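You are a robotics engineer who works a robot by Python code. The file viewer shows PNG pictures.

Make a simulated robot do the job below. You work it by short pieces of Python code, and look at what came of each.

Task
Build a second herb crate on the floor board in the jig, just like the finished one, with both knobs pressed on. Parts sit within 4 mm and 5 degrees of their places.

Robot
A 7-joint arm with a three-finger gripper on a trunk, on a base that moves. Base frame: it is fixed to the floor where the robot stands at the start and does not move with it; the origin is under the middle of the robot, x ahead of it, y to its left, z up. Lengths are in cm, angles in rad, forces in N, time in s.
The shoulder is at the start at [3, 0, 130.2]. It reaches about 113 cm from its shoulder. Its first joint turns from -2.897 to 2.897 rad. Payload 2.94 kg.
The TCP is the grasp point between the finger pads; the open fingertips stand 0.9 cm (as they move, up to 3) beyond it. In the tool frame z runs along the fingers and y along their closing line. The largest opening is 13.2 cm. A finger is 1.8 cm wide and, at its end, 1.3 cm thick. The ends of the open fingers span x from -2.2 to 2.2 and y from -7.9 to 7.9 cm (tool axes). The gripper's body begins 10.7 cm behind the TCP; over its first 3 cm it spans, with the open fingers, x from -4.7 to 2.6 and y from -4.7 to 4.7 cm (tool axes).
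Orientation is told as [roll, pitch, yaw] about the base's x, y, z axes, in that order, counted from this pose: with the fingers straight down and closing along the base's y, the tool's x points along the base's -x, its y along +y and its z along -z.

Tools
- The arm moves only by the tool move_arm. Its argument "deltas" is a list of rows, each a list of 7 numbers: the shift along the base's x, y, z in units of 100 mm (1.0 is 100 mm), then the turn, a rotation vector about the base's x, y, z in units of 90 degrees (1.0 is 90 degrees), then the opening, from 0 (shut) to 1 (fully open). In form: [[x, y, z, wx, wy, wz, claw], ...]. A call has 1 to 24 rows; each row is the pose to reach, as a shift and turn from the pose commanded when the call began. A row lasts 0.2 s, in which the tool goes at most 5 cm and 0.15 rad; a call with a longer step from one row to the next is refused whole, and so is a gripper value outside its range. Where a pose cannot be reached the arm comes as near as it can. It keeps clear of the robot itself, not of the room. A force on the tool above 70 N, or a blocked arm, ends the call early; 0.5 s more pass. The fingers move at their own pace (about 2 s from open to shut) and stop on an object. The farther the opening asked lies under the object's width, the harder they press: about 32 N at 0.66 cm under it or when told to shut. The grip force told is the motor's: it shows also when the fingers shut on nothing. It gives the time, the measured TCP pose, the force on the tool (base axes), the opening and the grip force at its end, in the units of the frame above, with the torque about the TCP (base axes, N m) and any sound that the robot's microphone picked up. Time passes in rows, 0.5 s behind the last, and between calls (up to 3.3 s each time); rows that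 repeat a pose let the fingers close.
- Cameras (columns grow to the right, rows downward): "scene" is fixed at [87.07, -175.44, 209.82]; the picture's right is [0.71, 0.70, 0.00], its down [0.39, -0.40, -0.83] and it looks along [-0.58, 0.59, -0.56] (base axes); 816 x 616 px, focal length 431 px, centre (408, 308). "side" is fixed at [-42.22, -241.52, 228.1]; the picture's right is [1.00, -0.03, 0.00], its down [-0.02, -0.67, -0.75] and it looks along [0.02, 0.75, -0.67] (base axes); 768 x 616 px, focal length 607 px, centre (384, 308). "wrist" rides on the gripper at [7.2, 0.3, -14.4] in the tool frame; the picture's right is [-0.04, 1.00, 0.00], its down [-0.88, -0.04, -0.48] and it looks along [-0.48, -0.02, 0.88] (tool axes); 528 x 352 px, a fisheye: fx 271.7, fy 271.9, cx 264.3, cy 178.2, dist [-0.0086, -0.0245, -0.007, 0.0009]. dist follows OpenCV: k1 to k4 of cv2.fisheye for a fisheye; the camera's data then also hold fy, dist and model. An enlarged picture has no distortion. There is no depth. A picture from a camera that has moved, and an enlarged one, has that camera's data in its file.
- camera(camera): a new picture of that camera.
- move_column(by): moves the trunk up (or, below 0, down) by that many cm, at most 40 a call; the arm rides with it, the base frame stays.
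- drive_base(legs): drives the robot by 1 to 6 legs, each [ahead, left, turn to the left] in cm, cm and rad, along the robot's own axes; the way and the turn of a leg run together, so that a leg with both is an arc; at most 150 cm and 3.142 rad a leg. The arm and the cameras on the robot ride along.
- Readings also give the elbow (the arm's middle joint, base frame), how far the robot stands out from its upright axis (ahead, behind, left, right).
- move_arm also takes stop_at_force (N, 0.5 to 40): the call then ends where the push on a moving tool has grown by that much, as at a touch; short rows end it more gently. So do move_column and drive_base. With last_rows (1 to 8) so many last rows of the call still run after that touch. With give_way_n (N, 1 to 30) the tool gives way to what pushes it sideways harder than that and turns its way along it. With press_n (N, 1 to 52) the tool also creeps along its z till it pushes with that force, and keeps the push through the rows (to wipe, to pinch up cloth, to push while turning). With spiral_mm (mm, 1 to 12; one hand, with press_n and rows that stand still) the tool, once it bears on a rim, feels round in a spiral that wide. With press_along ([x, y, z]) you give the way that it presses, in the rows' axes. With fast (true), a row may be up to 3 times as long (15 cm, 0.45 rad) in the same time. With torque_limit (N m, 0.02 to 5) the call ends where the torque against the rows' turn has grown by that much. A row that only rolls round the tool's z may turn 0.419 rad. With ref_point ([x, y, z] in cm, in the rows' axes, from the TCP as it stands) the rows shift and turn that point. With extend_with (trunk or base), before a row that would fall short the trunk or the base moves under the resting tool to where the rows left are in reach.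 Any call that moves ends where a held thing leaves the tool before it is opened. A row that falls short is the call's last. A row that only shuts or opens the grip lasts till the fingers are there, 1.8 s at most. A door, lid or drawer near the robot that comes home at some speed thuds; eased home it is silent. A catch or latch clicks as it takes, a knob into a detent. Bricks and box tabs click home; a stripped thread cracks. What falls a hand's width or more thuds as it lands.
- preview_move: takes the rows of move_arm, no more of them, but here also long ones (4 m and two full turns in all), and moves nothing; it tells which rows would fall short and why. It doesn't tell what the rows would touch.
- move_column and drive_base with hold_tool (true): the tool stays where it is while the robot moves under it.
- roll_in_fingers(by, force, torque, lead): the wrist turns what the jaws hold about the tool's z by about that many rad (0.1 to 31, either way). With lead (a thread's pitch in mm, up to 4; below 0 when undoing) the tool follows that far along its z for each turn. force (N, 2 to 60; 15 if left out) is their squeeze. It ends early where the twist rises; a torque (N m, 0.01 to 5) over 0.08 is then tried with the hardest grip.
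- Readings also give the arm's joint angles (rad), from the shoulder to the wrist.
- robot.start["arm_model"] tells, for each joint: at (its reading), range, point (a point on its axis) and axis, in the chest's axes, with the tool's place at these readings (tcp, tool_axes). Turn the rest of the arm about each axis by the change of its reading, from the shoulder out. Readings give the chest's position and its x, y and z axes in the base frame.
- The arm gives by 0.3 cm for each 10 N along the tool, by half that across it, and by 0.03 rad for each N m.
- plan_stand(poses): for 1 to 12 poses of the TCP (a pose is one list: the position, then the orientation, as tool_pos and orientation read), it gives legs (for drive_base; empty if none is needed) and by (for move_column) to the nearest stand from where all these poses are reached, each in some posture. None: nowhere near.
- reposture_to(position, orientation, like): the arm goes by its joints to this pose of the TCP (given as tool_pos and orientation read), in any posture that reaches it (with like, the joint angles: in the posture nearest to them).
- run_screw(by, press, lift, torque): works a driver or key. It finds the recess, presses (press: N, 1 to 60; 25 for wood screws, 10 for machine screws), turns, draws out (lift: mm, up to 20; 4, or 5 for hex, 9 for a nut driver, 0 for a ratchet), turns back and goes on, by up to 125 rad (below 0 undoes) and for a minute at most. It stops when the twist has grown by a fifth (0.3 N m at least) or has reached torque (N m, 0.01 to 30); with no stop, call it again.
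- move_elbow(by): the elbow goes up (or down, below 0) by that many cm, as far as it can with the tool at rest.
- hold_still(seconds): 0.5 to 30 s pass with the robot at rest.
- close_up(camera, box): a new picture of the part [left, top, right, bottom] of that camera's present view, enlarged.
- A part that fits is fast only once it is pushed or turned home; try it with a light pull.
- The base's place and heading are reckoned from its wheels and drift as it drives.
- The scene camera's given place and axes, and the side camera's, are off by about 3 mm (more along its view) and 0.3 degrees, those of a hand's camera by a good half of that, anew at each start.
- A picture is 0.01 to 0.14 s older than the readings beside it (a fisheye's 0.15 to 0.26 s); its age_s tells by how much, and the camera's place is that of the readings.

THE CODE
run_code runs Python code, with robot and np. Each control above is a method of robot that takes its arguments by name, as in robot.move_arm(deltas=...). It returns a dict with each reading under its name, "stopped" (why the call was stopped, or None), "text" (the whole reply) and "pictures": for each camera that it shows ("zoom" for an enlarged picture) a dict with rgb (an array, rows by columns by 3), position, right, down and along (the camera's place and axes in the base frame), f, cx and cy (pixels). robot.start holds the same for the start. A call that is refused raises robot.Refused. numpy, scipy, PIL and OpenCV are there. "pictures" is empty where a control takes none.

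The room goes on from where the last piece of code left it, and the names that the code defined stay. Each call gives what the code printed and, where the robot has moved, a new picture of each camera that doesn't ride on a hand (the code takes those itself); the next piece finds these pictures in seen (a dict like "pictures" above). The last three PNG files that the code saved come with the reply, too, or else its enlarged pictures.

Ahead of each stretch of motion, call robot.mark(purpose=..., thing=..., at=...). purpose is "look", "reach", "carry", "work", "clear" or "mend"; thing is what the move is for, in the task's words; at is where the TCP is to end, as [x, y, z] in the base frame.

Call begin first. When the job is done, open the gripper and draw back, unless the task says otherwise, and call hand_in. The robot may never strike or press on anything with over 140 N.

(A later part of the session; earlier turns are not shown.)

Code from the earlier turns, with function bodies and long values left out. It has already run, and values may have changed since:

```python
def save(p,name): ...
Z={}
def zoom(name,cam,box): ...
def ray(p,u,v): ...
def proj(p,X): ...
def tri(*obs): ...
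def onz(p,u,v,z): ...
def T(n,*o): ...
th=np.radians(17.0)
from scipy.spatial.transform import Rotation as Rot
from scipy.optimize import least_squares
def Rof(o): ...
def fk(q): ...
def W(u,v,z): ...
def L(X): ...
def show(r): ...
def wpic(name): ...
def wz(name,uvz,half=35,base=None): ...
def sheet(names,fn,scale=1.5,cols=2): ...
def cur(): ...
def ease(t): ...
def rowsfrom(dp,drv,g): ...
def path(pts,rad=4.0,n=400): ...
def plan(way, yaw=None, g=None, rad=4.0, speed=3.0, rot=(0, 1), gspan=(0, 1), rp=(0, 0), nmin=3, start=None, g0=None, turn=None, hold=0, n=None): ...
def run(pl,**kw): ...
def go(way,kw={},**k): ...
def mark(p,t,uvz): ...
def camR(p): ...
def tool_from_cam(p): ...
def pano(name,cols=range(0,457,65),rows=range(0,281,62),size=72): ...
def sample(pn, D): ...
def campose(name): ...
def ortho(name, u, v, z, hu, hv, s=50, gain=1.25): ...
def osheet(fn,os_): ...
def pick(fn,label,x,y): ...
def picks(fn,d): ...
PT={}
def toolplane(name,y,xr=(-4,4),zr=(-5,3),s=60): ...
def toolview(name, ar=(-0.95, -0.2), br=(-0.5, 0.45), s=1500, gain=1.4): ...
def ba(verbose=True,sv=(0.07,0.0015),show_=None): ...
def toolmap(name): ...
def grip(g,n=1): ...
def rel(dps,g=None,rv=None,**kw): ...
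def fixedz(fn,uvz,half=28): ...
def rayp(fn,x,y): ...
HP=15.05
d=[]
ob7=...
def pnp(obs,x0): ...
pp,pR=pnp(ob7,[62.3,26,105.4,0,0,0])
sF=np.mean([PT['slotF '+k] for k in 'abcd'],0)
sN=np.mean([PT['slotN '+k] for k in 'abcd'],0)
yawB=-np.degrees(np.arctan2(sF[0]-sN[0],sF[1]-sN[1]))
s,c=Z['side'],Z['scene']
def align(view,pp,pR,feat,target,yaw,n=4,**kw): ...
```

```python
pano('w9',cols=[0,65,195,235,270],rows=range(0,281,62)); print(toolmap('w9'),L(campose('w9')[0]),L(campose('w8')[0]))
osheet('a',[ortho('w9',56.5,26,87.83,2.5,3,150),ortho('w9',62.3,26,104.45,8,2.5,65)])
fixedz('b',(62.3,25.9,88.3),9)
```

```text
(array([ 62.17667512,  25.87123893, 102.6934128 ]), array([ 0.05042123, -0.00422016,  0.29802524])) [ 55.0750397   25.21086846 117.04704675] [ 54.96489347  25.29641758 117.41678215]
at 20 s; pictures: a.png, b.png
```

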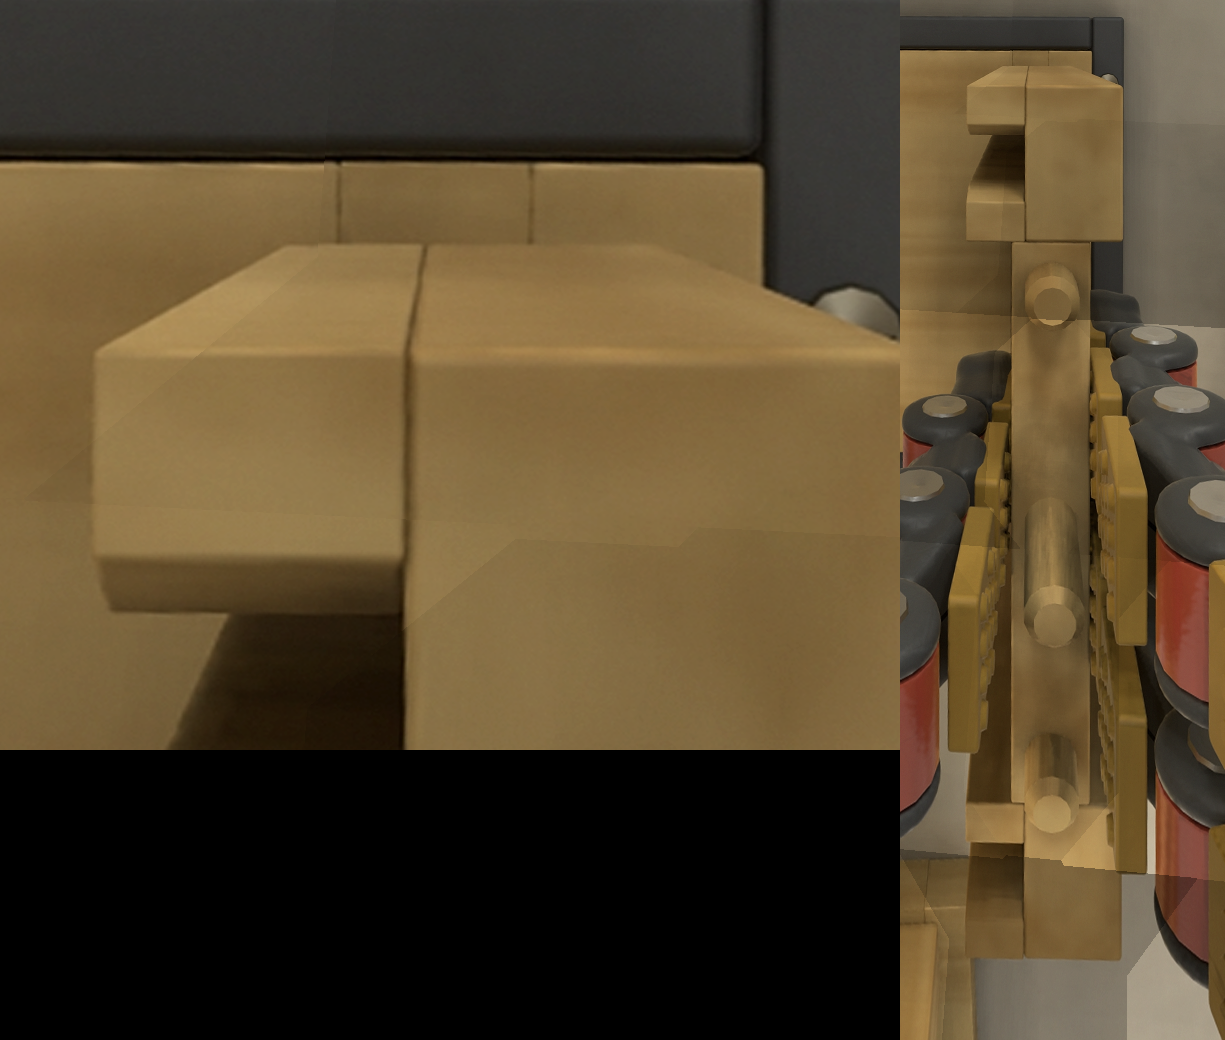

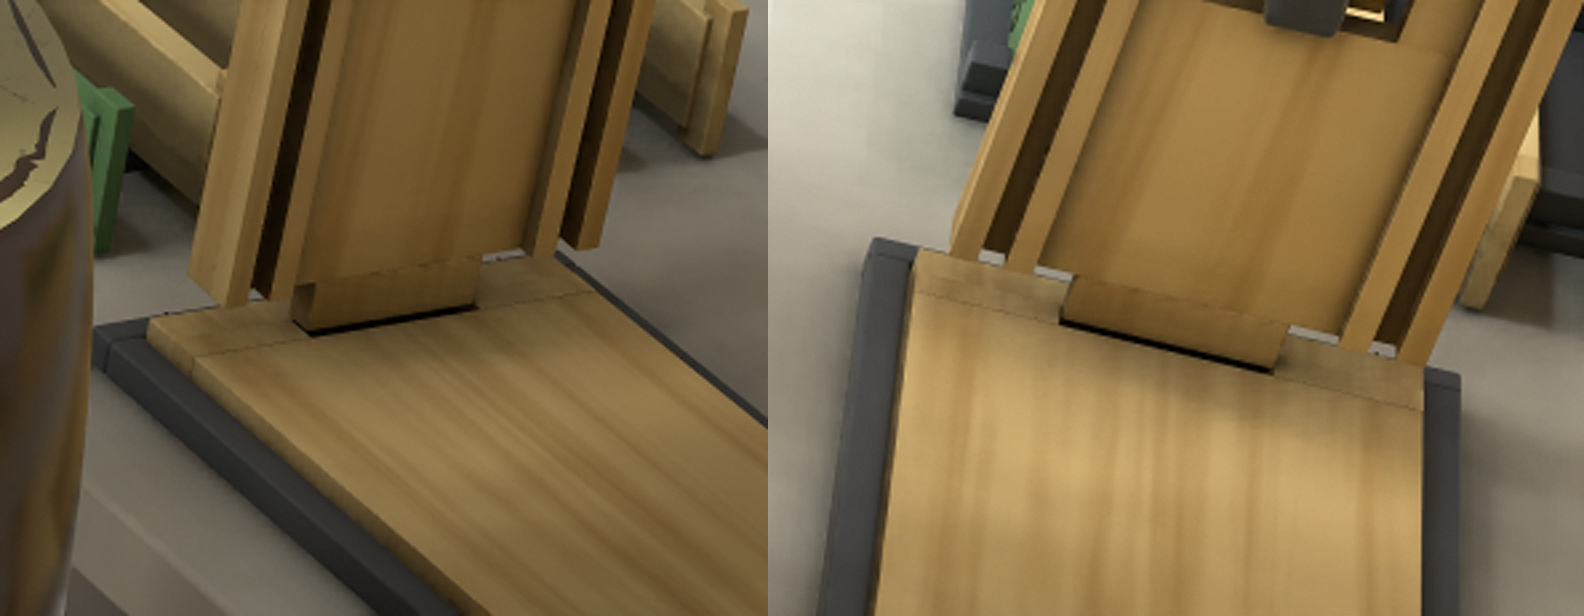

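```python
r=rel([(0,0,0.03),(0,0,0.05)],rv=[np.radians([-0.55,0,0]),np.radians([-1.1,0,-0.1])])
pano('w10',cols=[195,235,270],rows=range(0,281,62)); print(toolmap('w10'),L(campose('w10')[0]))
osheet('a',[ortho('w10',56.5,26,87.83,2.5,3,150),ortho('w10',62.3,26,104.45,8,2.5,65)])
fixedz('b',(62.3,25.9,88.3),9)
```

```text
t 20.8 uvz [ 61.99  25.87 102.86] rp [ 0.038 -0.006] yaw_rel 0.02 Fuvz [ 0.2 -0.2 -1.6] Tuvz [-0.01 -0.01  0.01] grip 1.13 31.9 stopped None
   > joints allow a turn about the tool's z of: [2.618, -3.316]
(array([ 62.0059274 ,  25.92805828, 102.89942195]), array([ 0.0382253 , -0.00699892,  0.29802397])) [ 54.86363477  25.4426876  117.24023236]
at 21 s; pictures: scene, side, a.png, b.png
```

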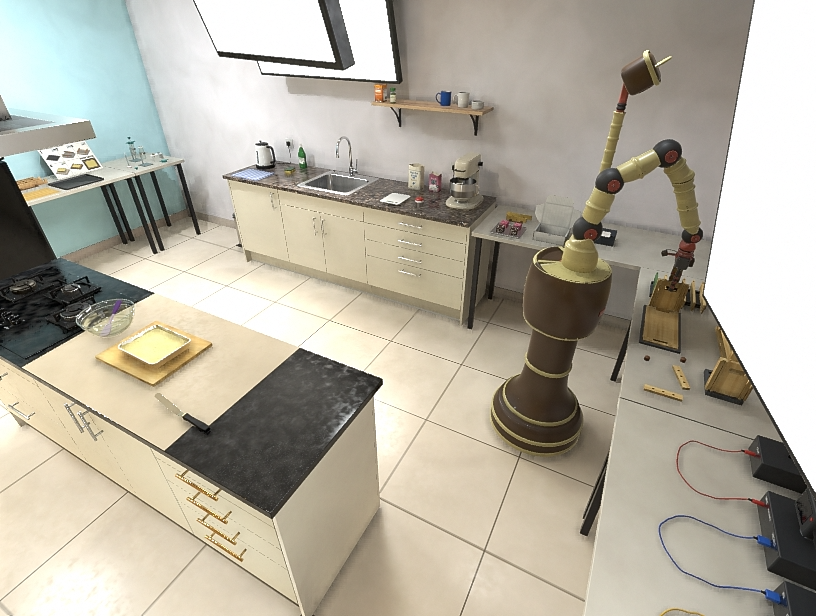

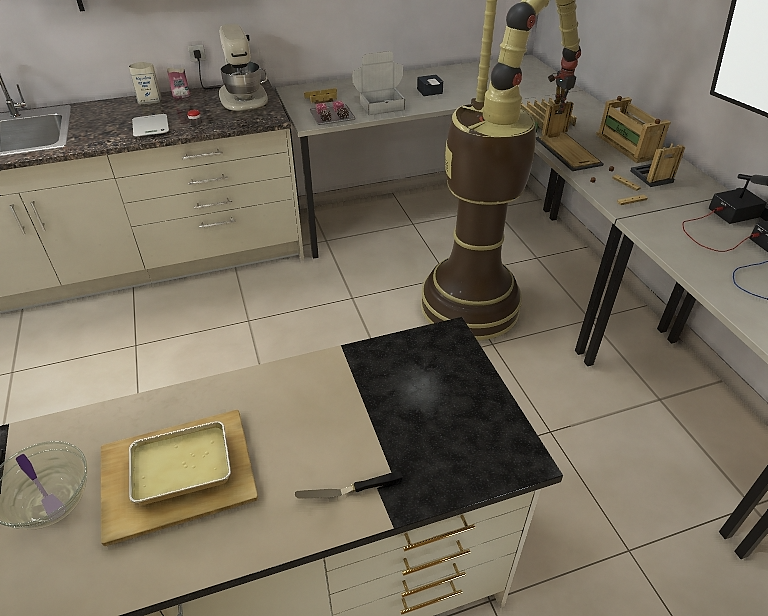

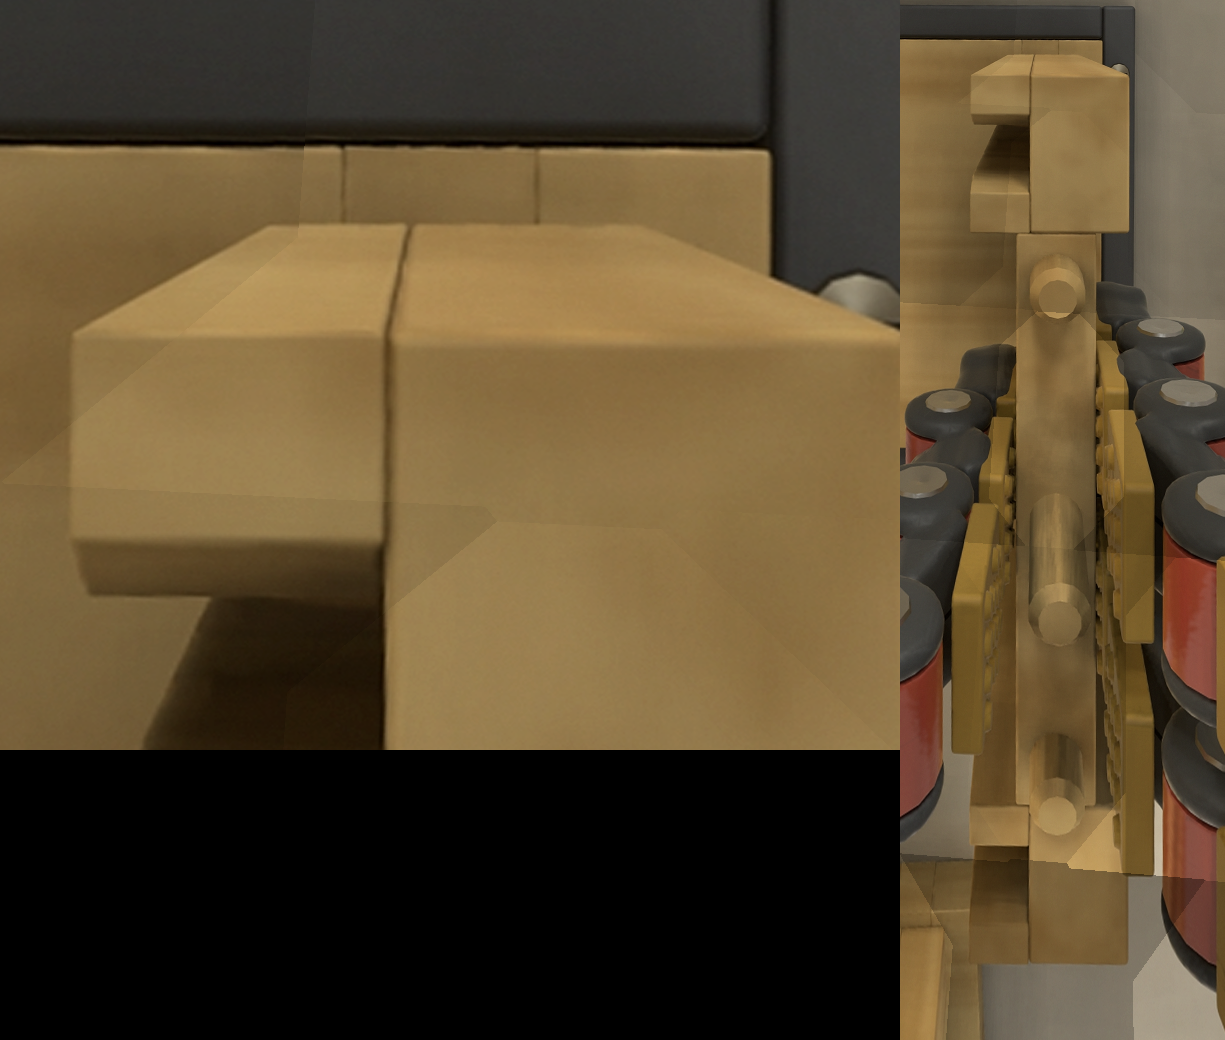

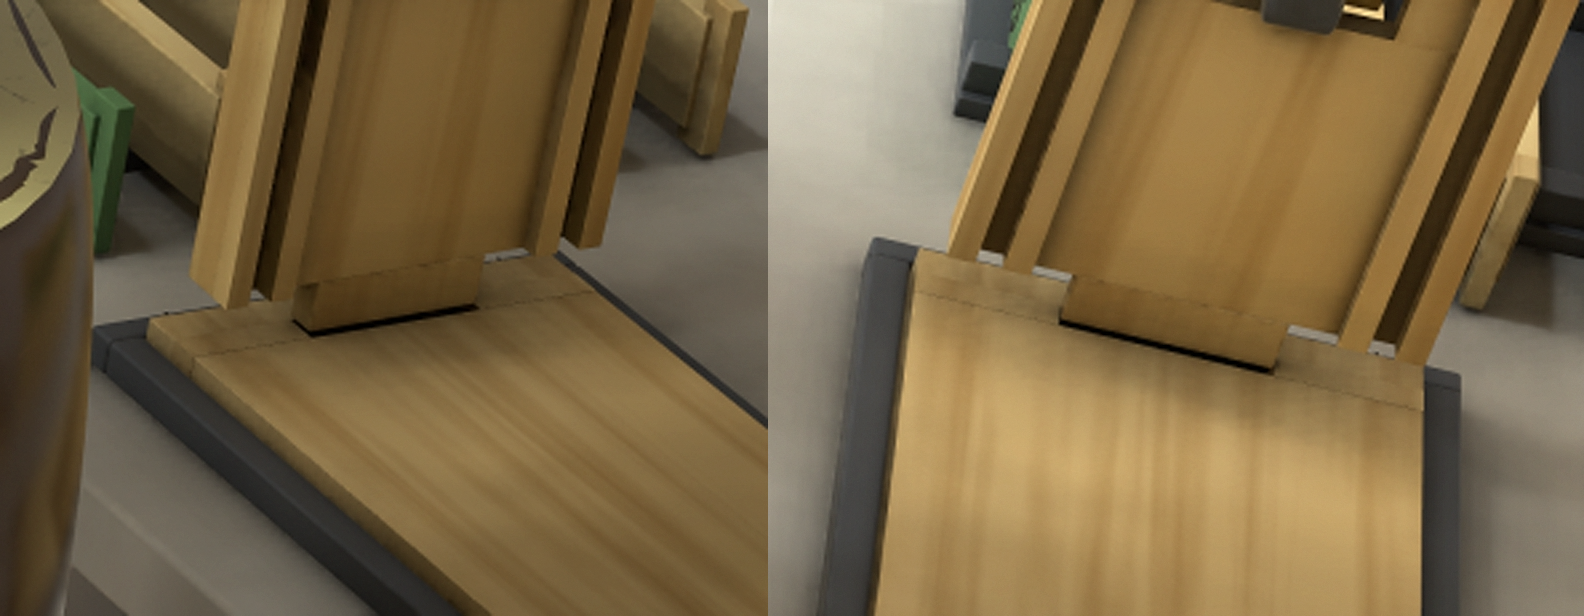

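```python
r=rel([(0.02,-0.17,0)]+[(0.02,-0.17,-z) for z in (0.08,0.2,0.35,0.55,0.8,1.1,1.45,1.8,2.1)],stop_at_force=8)
pano('w11',cols=[195,235,270],rows=range(0,281,62)); print(toolmap('w11'),L(campose('w11')[0]))
osheet('a',[ortho('w11',56.5,26,87.83,2.5,3,150),ortho('w11',62.3,26,toolmap('w11')[0][2]+1.75,8,2.5,65)])
fixedz('b',(62.3,25.9,88.3),9)
```

```text
t 23.6 uvz [ 62.08  25.53 101.17] rp [ 0.037 -0.007] yaw_rel -0.04 Fuvz [ 0.7  1.3 -0.8] Tuvz [ 0.02 -0.06  0.  ] grip 1.13 32.1 stopped stopped in row 10: the force on the tool changed by as much as was asked; the commanded pose now lies on the row's line, as far along as the tool got
   > joints allow a turn about the tool's z of: [2.618, -3.316]
   > stopped in row 10: the force on the tool changed by as much as was asked; the commanded pose now lies on the row's line, as far along as the tool got
(array([ 62.18150891,  25.73813752, 101.16421485]), array([ 0.03648796, -0.0049987 ,  0.29686061])) [ 55.06655048  25.28624742 115.52029416]
at 24 s; pictures: scene, side, a.png, b.png
```

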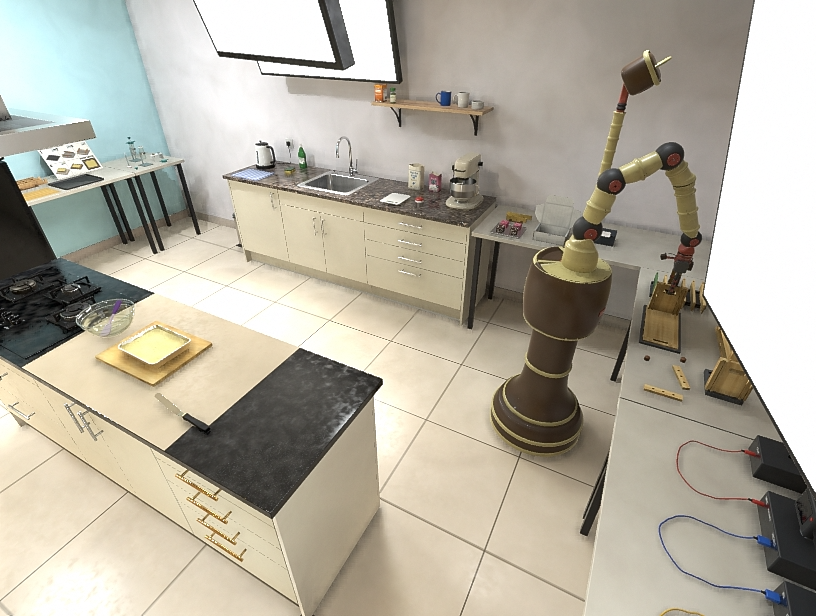

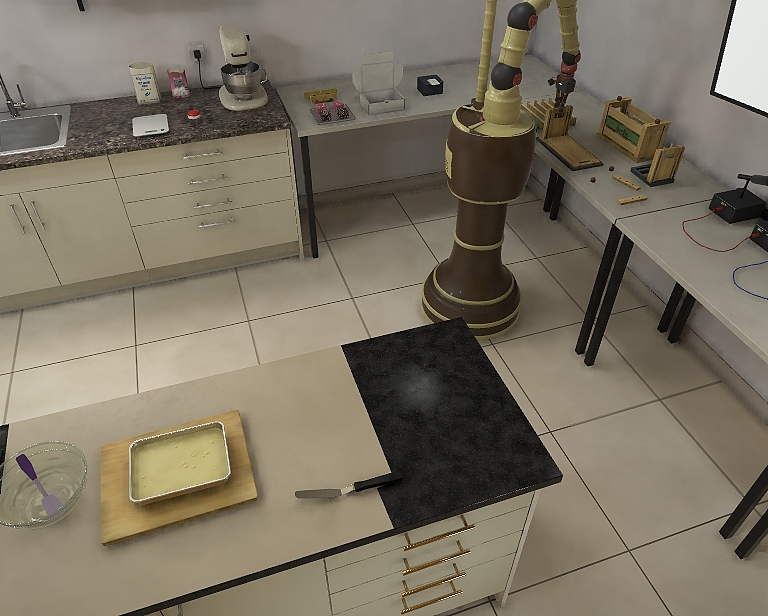

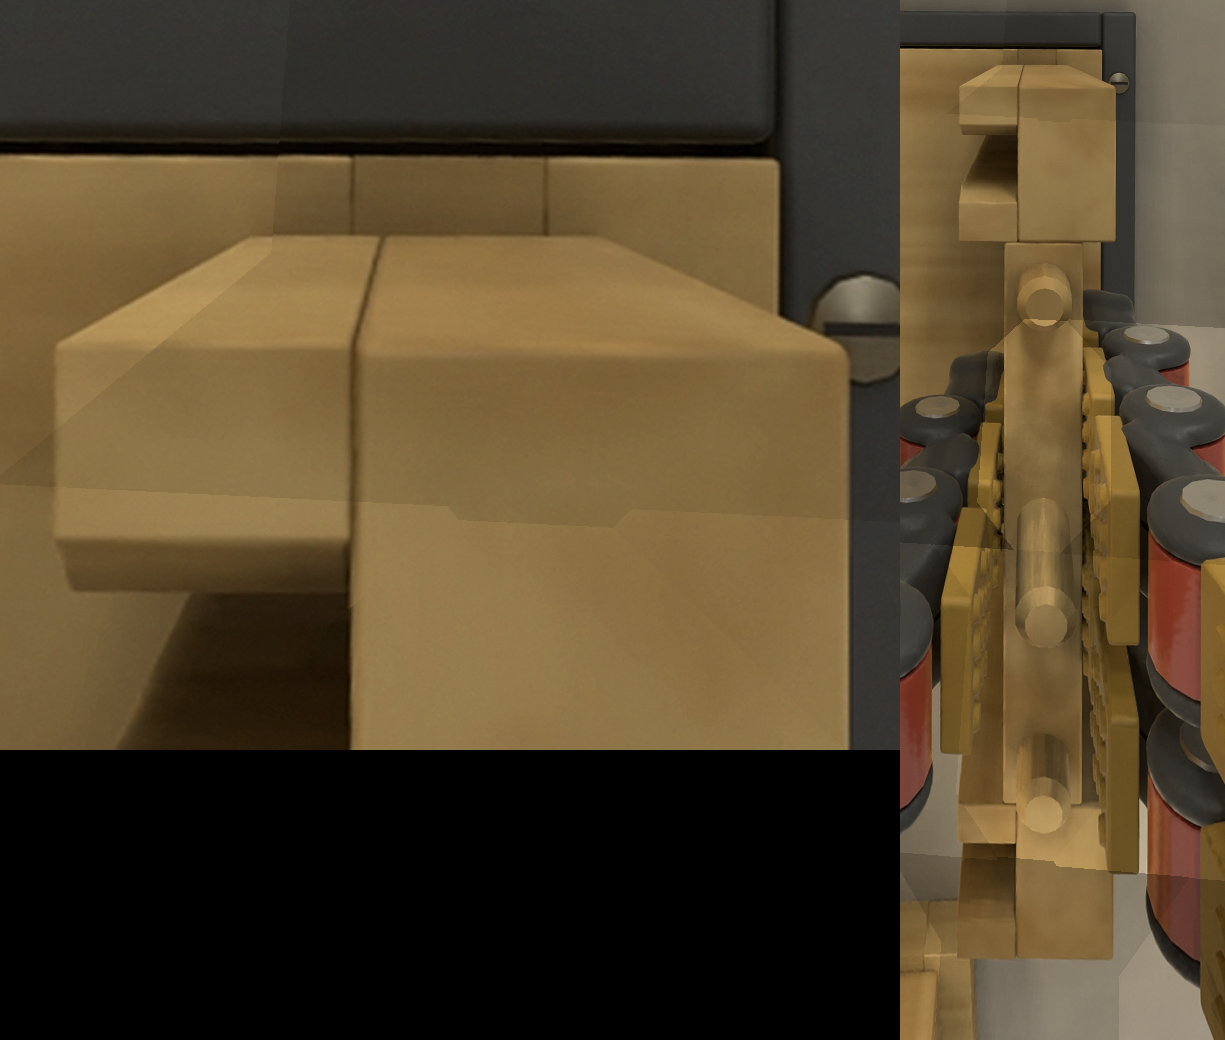

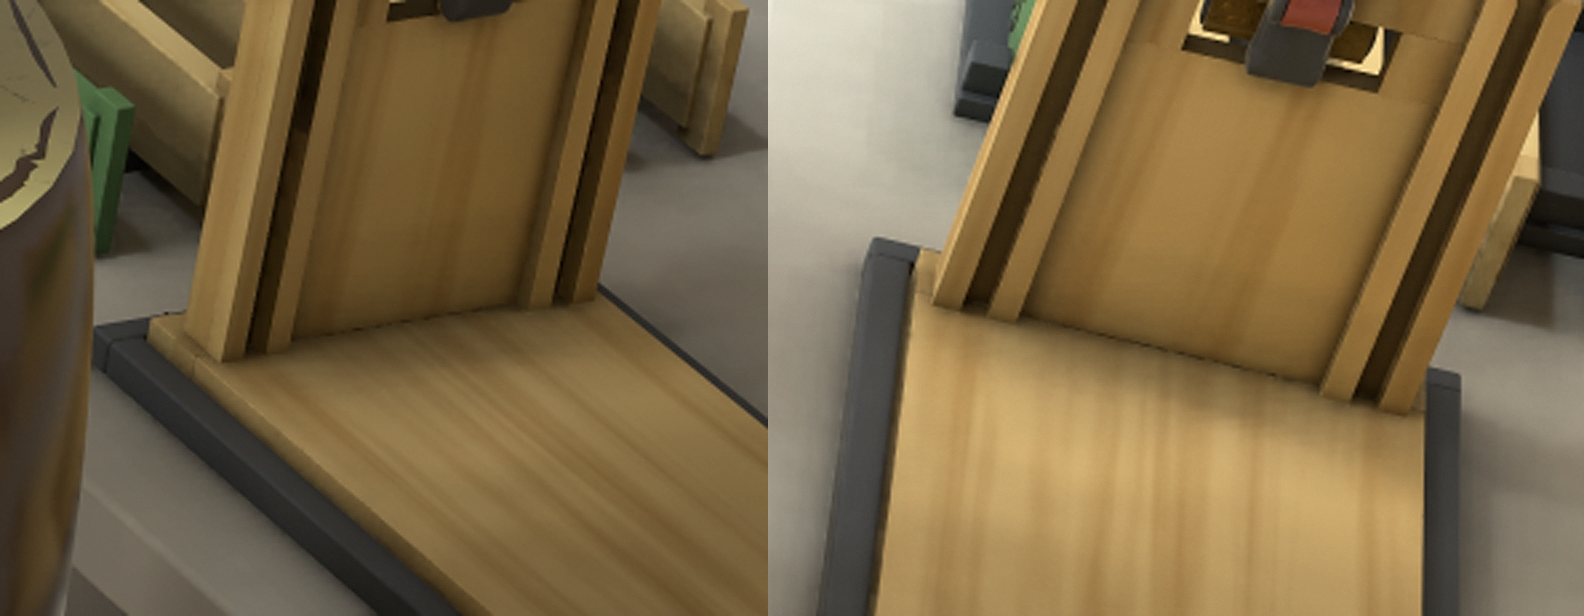

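```python
def here():
    w=robot.camera(camera='wrist')['pictures']['wrist']; p,o=tool_from_cam(w); p2,o2=cur()
    return (L(p)+p2)/2, Rot.from_euler('xyz',[o,o2]).mean().as_euler('xyz')
p,o=here(); print(p,o)
mark('clear','first end panel',(p[0],p[1],110))
r=grip(4.0)
p,o=here()
pc=np.mean([PT['pN peg%d'%i] for i in (1,2,3)],0); uc=np.mean([PT['pN c%d'%i][0] for i in (1,2,3,4)])
dd=PT['pN c3']+PT['pN c4']-PT['pN c1']-PT['pN c2']; yawN=np.degrees(np.arctan2(dd[1],dd[0])); print(pc,uc,yawN)
mark('reach','second end panel',(uc,pc[1],98.6))
r=go([(p[0],p[1],111.5),(72,-8,112),(uc,pc[1],112),(uc,pc[1],108.5)],rad=[3,15,3],yaw=yawN,start=(p,o),speed=3.6)
r=go([(uc,pc[1],98.6)],yaw=yawN,start=here(),speed=2.0)
wpic('w12'); pano('w12',cols=[195,235,270,325,390,455],rows=range(0,281,62)); print(toolmap('w12'))
osheet('a',[ortho('w12',85.7,-27.2,103.22,8,2.5,65)])
fixedz('b',(62.3,25.9,95),26)
```

```text
[ 62.12853275  25.63218823 101.16710742] [ 0.03674376 -0.00599941  0.29643043]
t 24.6 uvz [ 62.07  25.53 101.13] rp [ 0.037 -0.005] yaw_rel 0.07 Fuvz [-0.2 -0.3  0. ] Tuvz [0.01 0.01 0.01] grip 3.96 0.1 stopped None
   > mean force: [0.09, -0.13, 0.05]
   > joints allow a turn about the tool's z of: [2.618, -3.316]
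[ 85.55888639 -27.12837933 104.59445711] 85.59287428737083 -0.26812315543113635
rows 20
t 29.5 uvz [ 85.62 -27.07 108.44] rp [ 0.    -0.004] yaw_rel -0.21 Fuvz [-0.2 -1.1  0.9] Tuvz [-0.02 -0.   -0.04] grip 3.96 0.0 stopped None
   > joints allow a turn about the tool's z of: [3.491, -2.443]
rows 5
t 30.9 uvz [ 85.56 -27.11  98.61] rp [ 0.002 -0.004] yaw_rel -0.1 Fuvz [-0.2 -0.4  0. ] Tuvz [0.05 0.02 0.02] grip 3.96 0.0 stopped None
   > joints allow a turn about the tool's z of: [3.491, -2.443]
(array([ 85.47726732, -27.08942569,  98.64242887]), array([0.00126874, 0.00093161, 0.29295629]))
at 31 s; pictures: scene, side, w12.png, a.png, b.png
```

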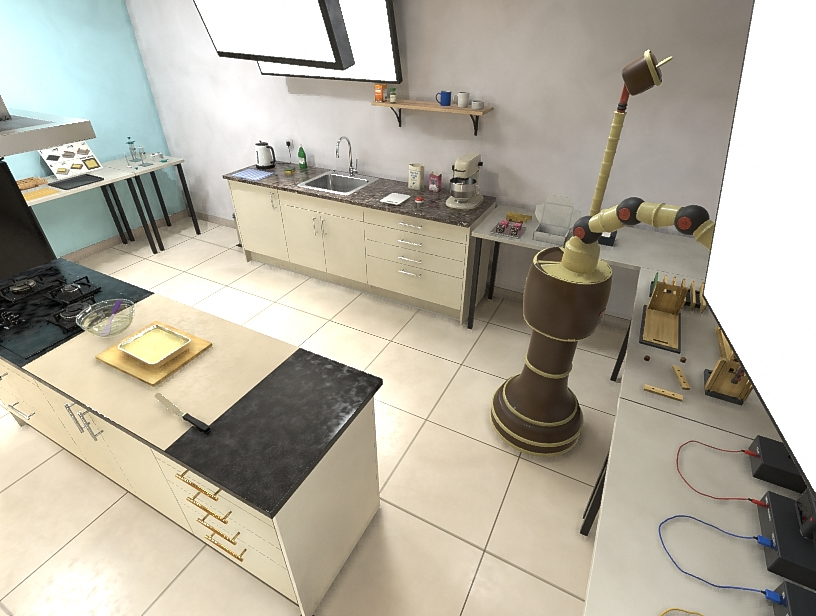

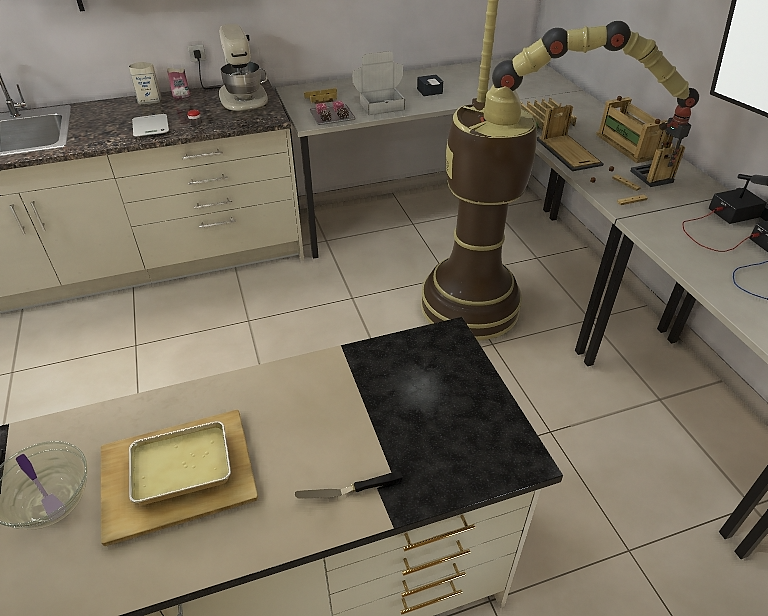

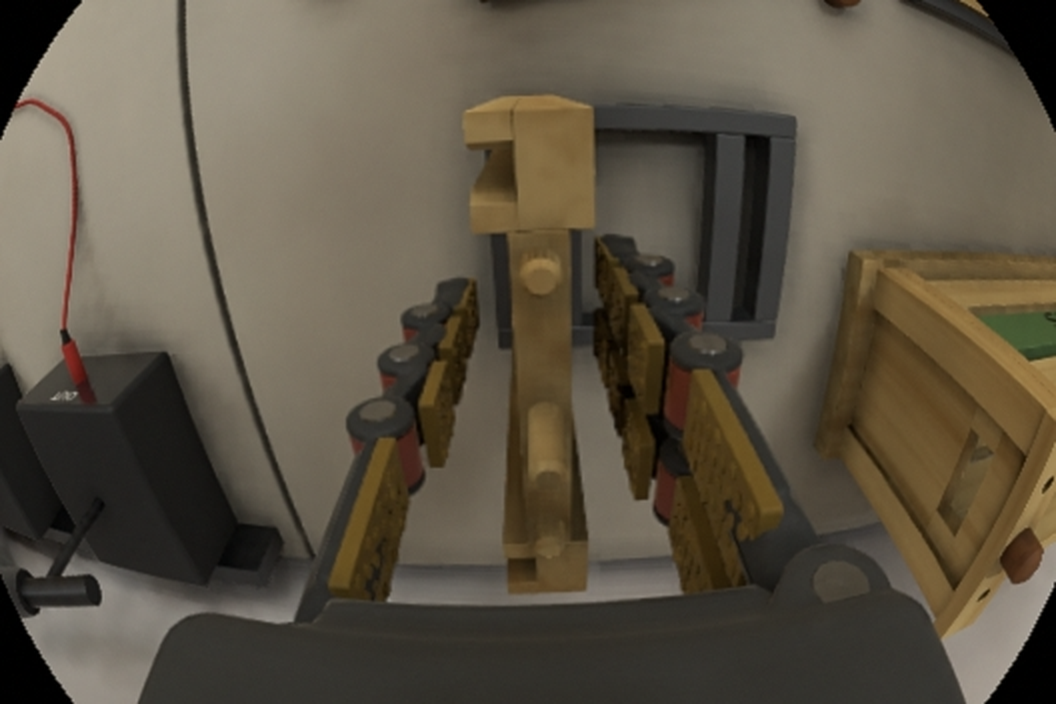

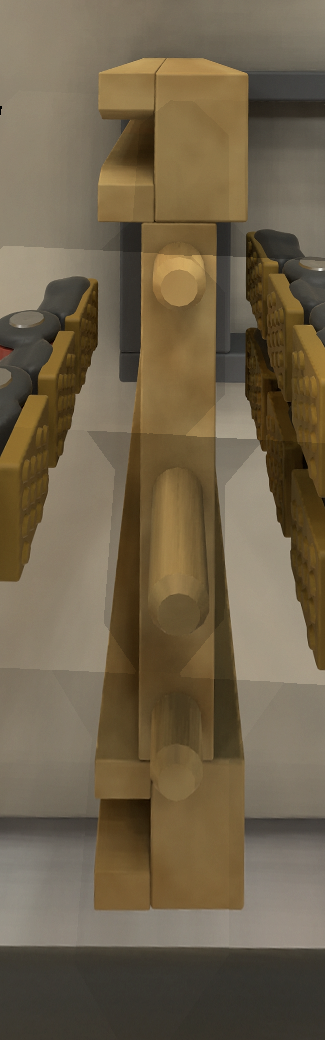

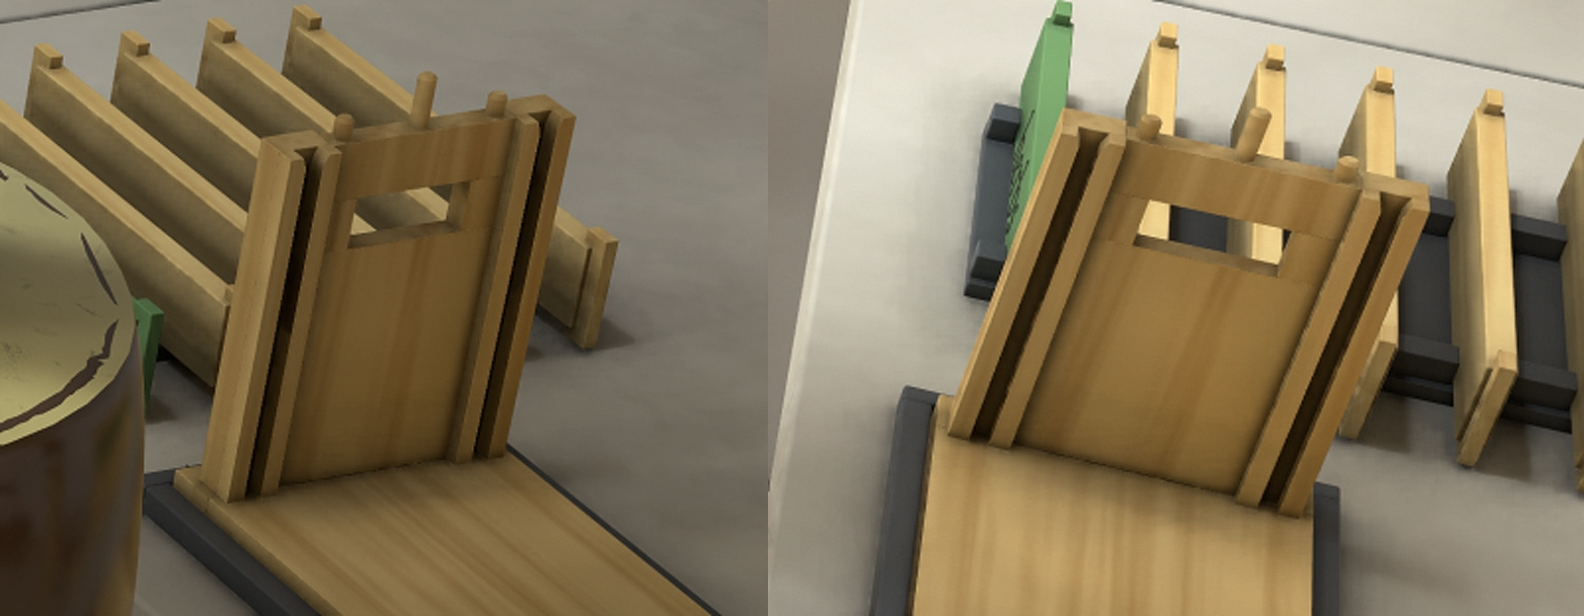

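```python
r=rel([(0.0,0.15,-0.1)],g=2.5)
r=grip(0)
mark('carry','second end panel',(sN[0],sN[1],98.3))
r=rel([(0,0,z) for z in (0.2,0.5,0.9,1.3,1.7,2.1,2.5,3.0)],stop_at_force=10)
wpic('w13'); pano('w13',cols=[195,235,270],rows=range(0,281,62)); print(toolmap('w13'))
osheet('a',[ortho('w13',85.7,-27.2,toolmap('w13')[0][2]+4.4,8,2.5,65)])
fixedz('b',(85.6,-27,96),28)
```

```text
t 31.7 uvz [ 85.66 -27.04  98.59] rp [ 0.002 -0.002] yaw_rel -0.1 Fuvz [-0.8  0.4  0.4] Tuvz [ 0.04  0.02 -0.03] grip 2.43 0.0 stopped None
   > joints allow a turn about the tool's z of: [3.316, -2.443]
t 32.9 uvz [ 85.64 -27.05  98.56] rp [ 0.002 -0.002] yaw_rel -0.1 Fuvz [-0.8 -0.7  0.3] Tuvz [ 0.    0.01 -0.01] grip 1.22 31.5 stopped None
   > mean force: [-0.32, 0.28, 0.18]
   > joints allow a turn about the tool's z of: [3.316, -2.443]
t 35.0 uvz [ 85.45 -27.02 101.42] rp [ 0.002 -0.002] yaw_rel -0.1 Fuvz [ 0.5  0.3 -1.2] Tuvz [-0.02  0.02  0.  ] grip 1.22 32.0 stopped None
   > joints allow a turn about the tool's z of: [3.316, -2.443]
(array([ 85.41147416, -27.01476246, 101.25339693]), array([-2.74268070e-04,  2.40594278e-03,  2.92848045e-01]))
at 35 s; pictures: scene, side, w13.png, a.png, b.png
```

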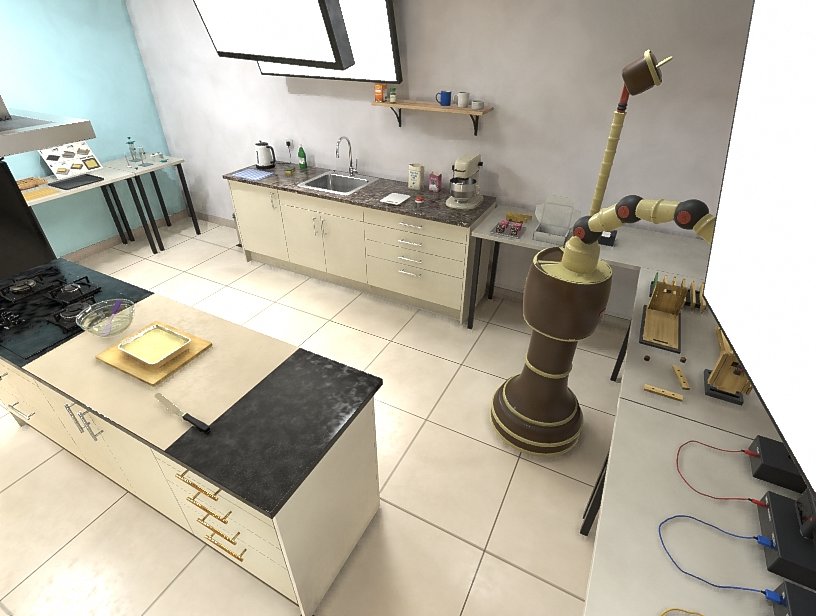

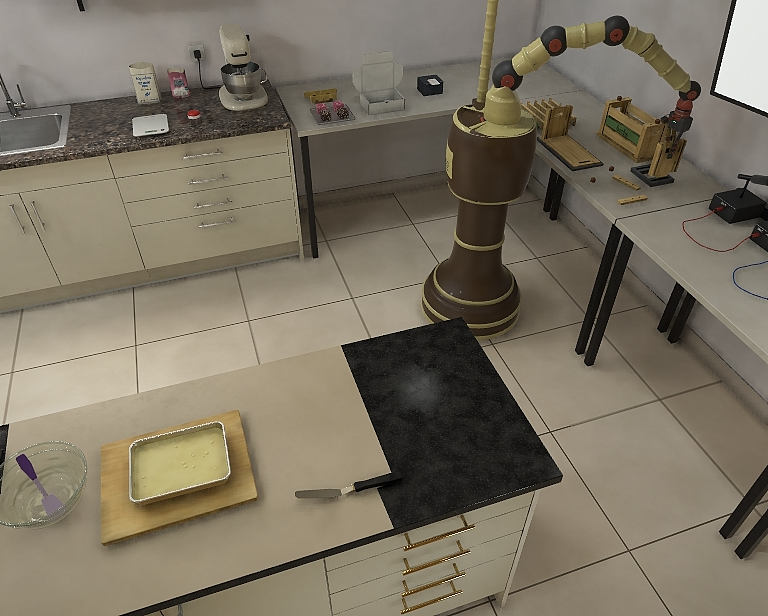

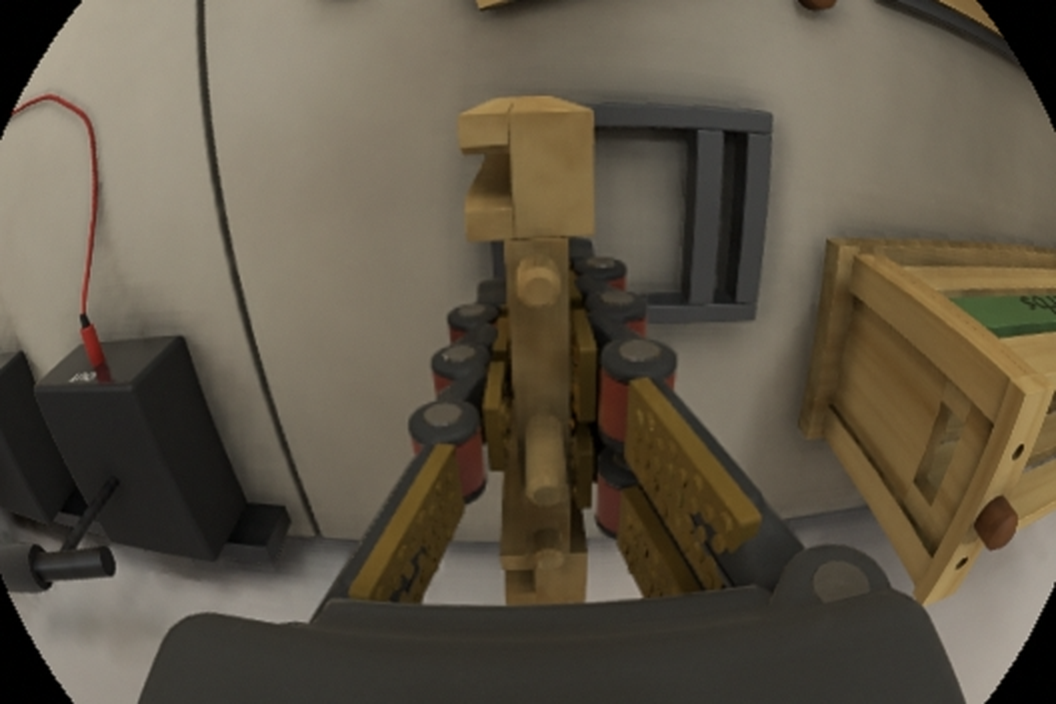

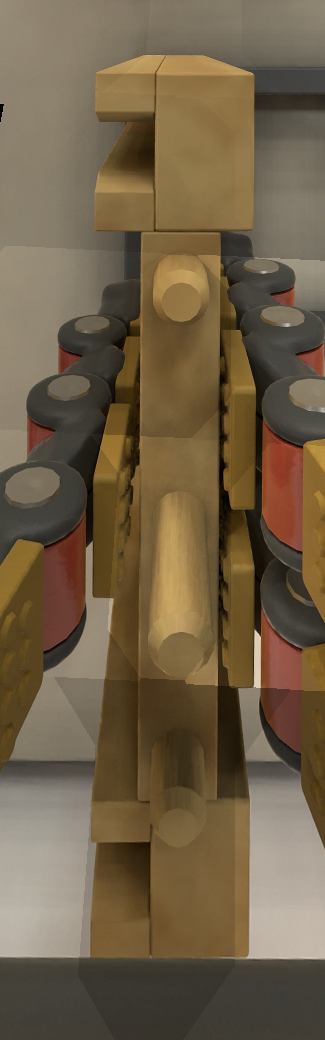

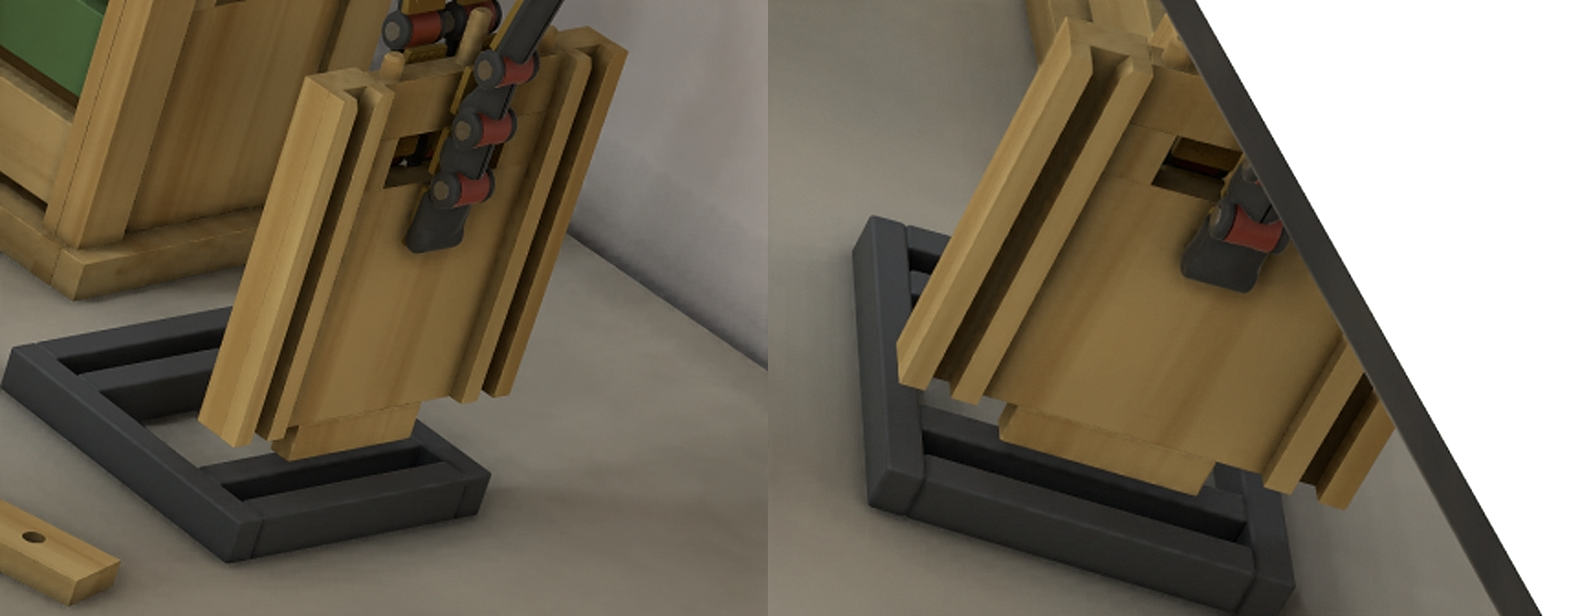

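```python
p,o=here()
pl=plan([(p[0]-2,p[1]+0.5,103.5),(70,-16,104),(sN[0]+0.5,sN[1]-1.5,103.5),(sN[0]+0.1,sN[1],100.7)],rad=[2,10,3],yaw=yawB-180+0.15,turn=-1,start=(p,o),speed=3.0,hold=0,rot=(0.0,1.0),n=22)
print(len(pl[0]))
# spread the turn evenly over 23 rows, and let the last row settle
n=23; pl=plan([(p[0]-2,p[1]+0.5,103.5),(70,-16,104),(sN[0]+0.5,sN[1]-1.5,103.5),(sN[0]+0.1,sN[1],100.7)],rad=[2,10,3],start=(p,o),n=n,hold=1)
dy=np.radians(yawB-180+0.15)-(o[2]-th); wv=np.ones(n); wv[0]=0.3; wv[-1]=0.25; wv[-2]=0.7; f=np.r_[np.cumsum(wv)/wv.sum(),1]; print(np.abs(np.diff(f)*dy).max())
pl=(pl[0],[Rot.from_euler('z',dy*k)*R for k,R in zip(f,pl[1])],pl[2])
print(robot.preview_move(deltas=rowsfrom(pl[0],[R.as_rotvec() for R in pl[1]],pl[2]))['text'], dy)
```

```text
25
0.14780466623199712
every row is in reach -3.140849157429935
at 35 s; pictures: scene, side
```

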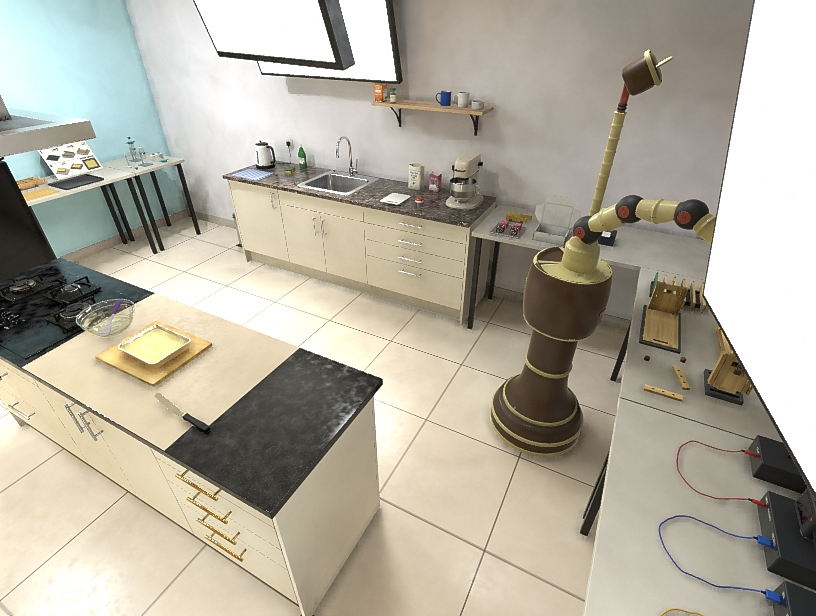

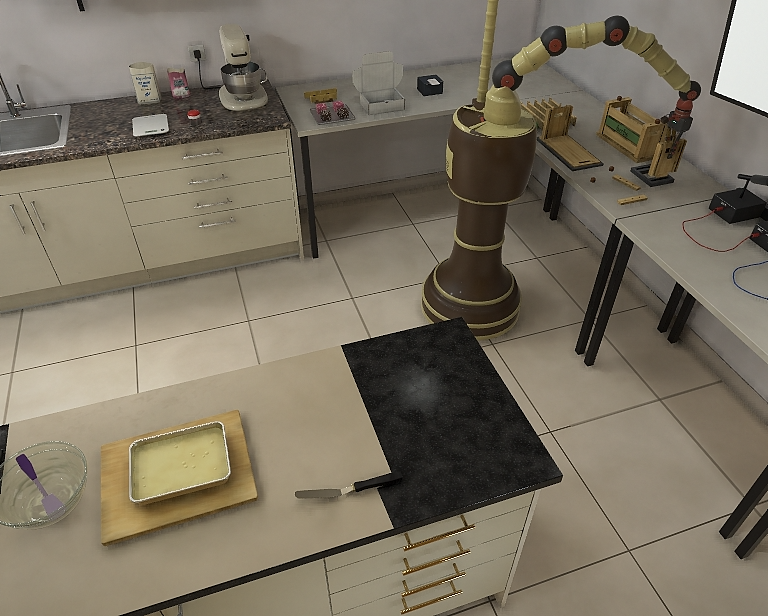

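```python
r=run(pl); print(r['joint angles'])
wpic('w14'); pano('w14',cols=[0,65,130,195,235,270,325,390,455],rows=range(0,281,62)); print(toolmap('w14'),L(campose('w14')[0]))
osheet('a',[ortho('w14',68,-2.1,87.83,2.5,3,150),ortho('w14',62.3,-2.1,toolmap('w14')[0][2]+4.6,8,2.5,65)])
fixedz('b',(62.3,-2.1,88.3),9)
```

```text
rows 24
t 40.6 uvz [ 62.33  -2.04 100.69] rp [-0.002  0.003] yaw_rel -180.12 Fuvz [-0.6 -0.9 -1.3] Tuvz [ 0.03 -0.05 -0.01] grip 1.22 32.4 stopped None
   > joints allow a turn about the tool's z of: [0.0, -5.934]
[-0.093, 0.173, 0.686, 1.868, 0.009, 0.41, 2.929]
(array([ 62.51235549,  -1.9871895 , 100.8742063 ]), array([-1.86720525e-03,  3.46384449e-03, -2.84712445e+00])) [ 69.50494095  -2.10369691 115.29760114]
at 41 s; pictures: scene, side, w14.png, a.png, b.png
```

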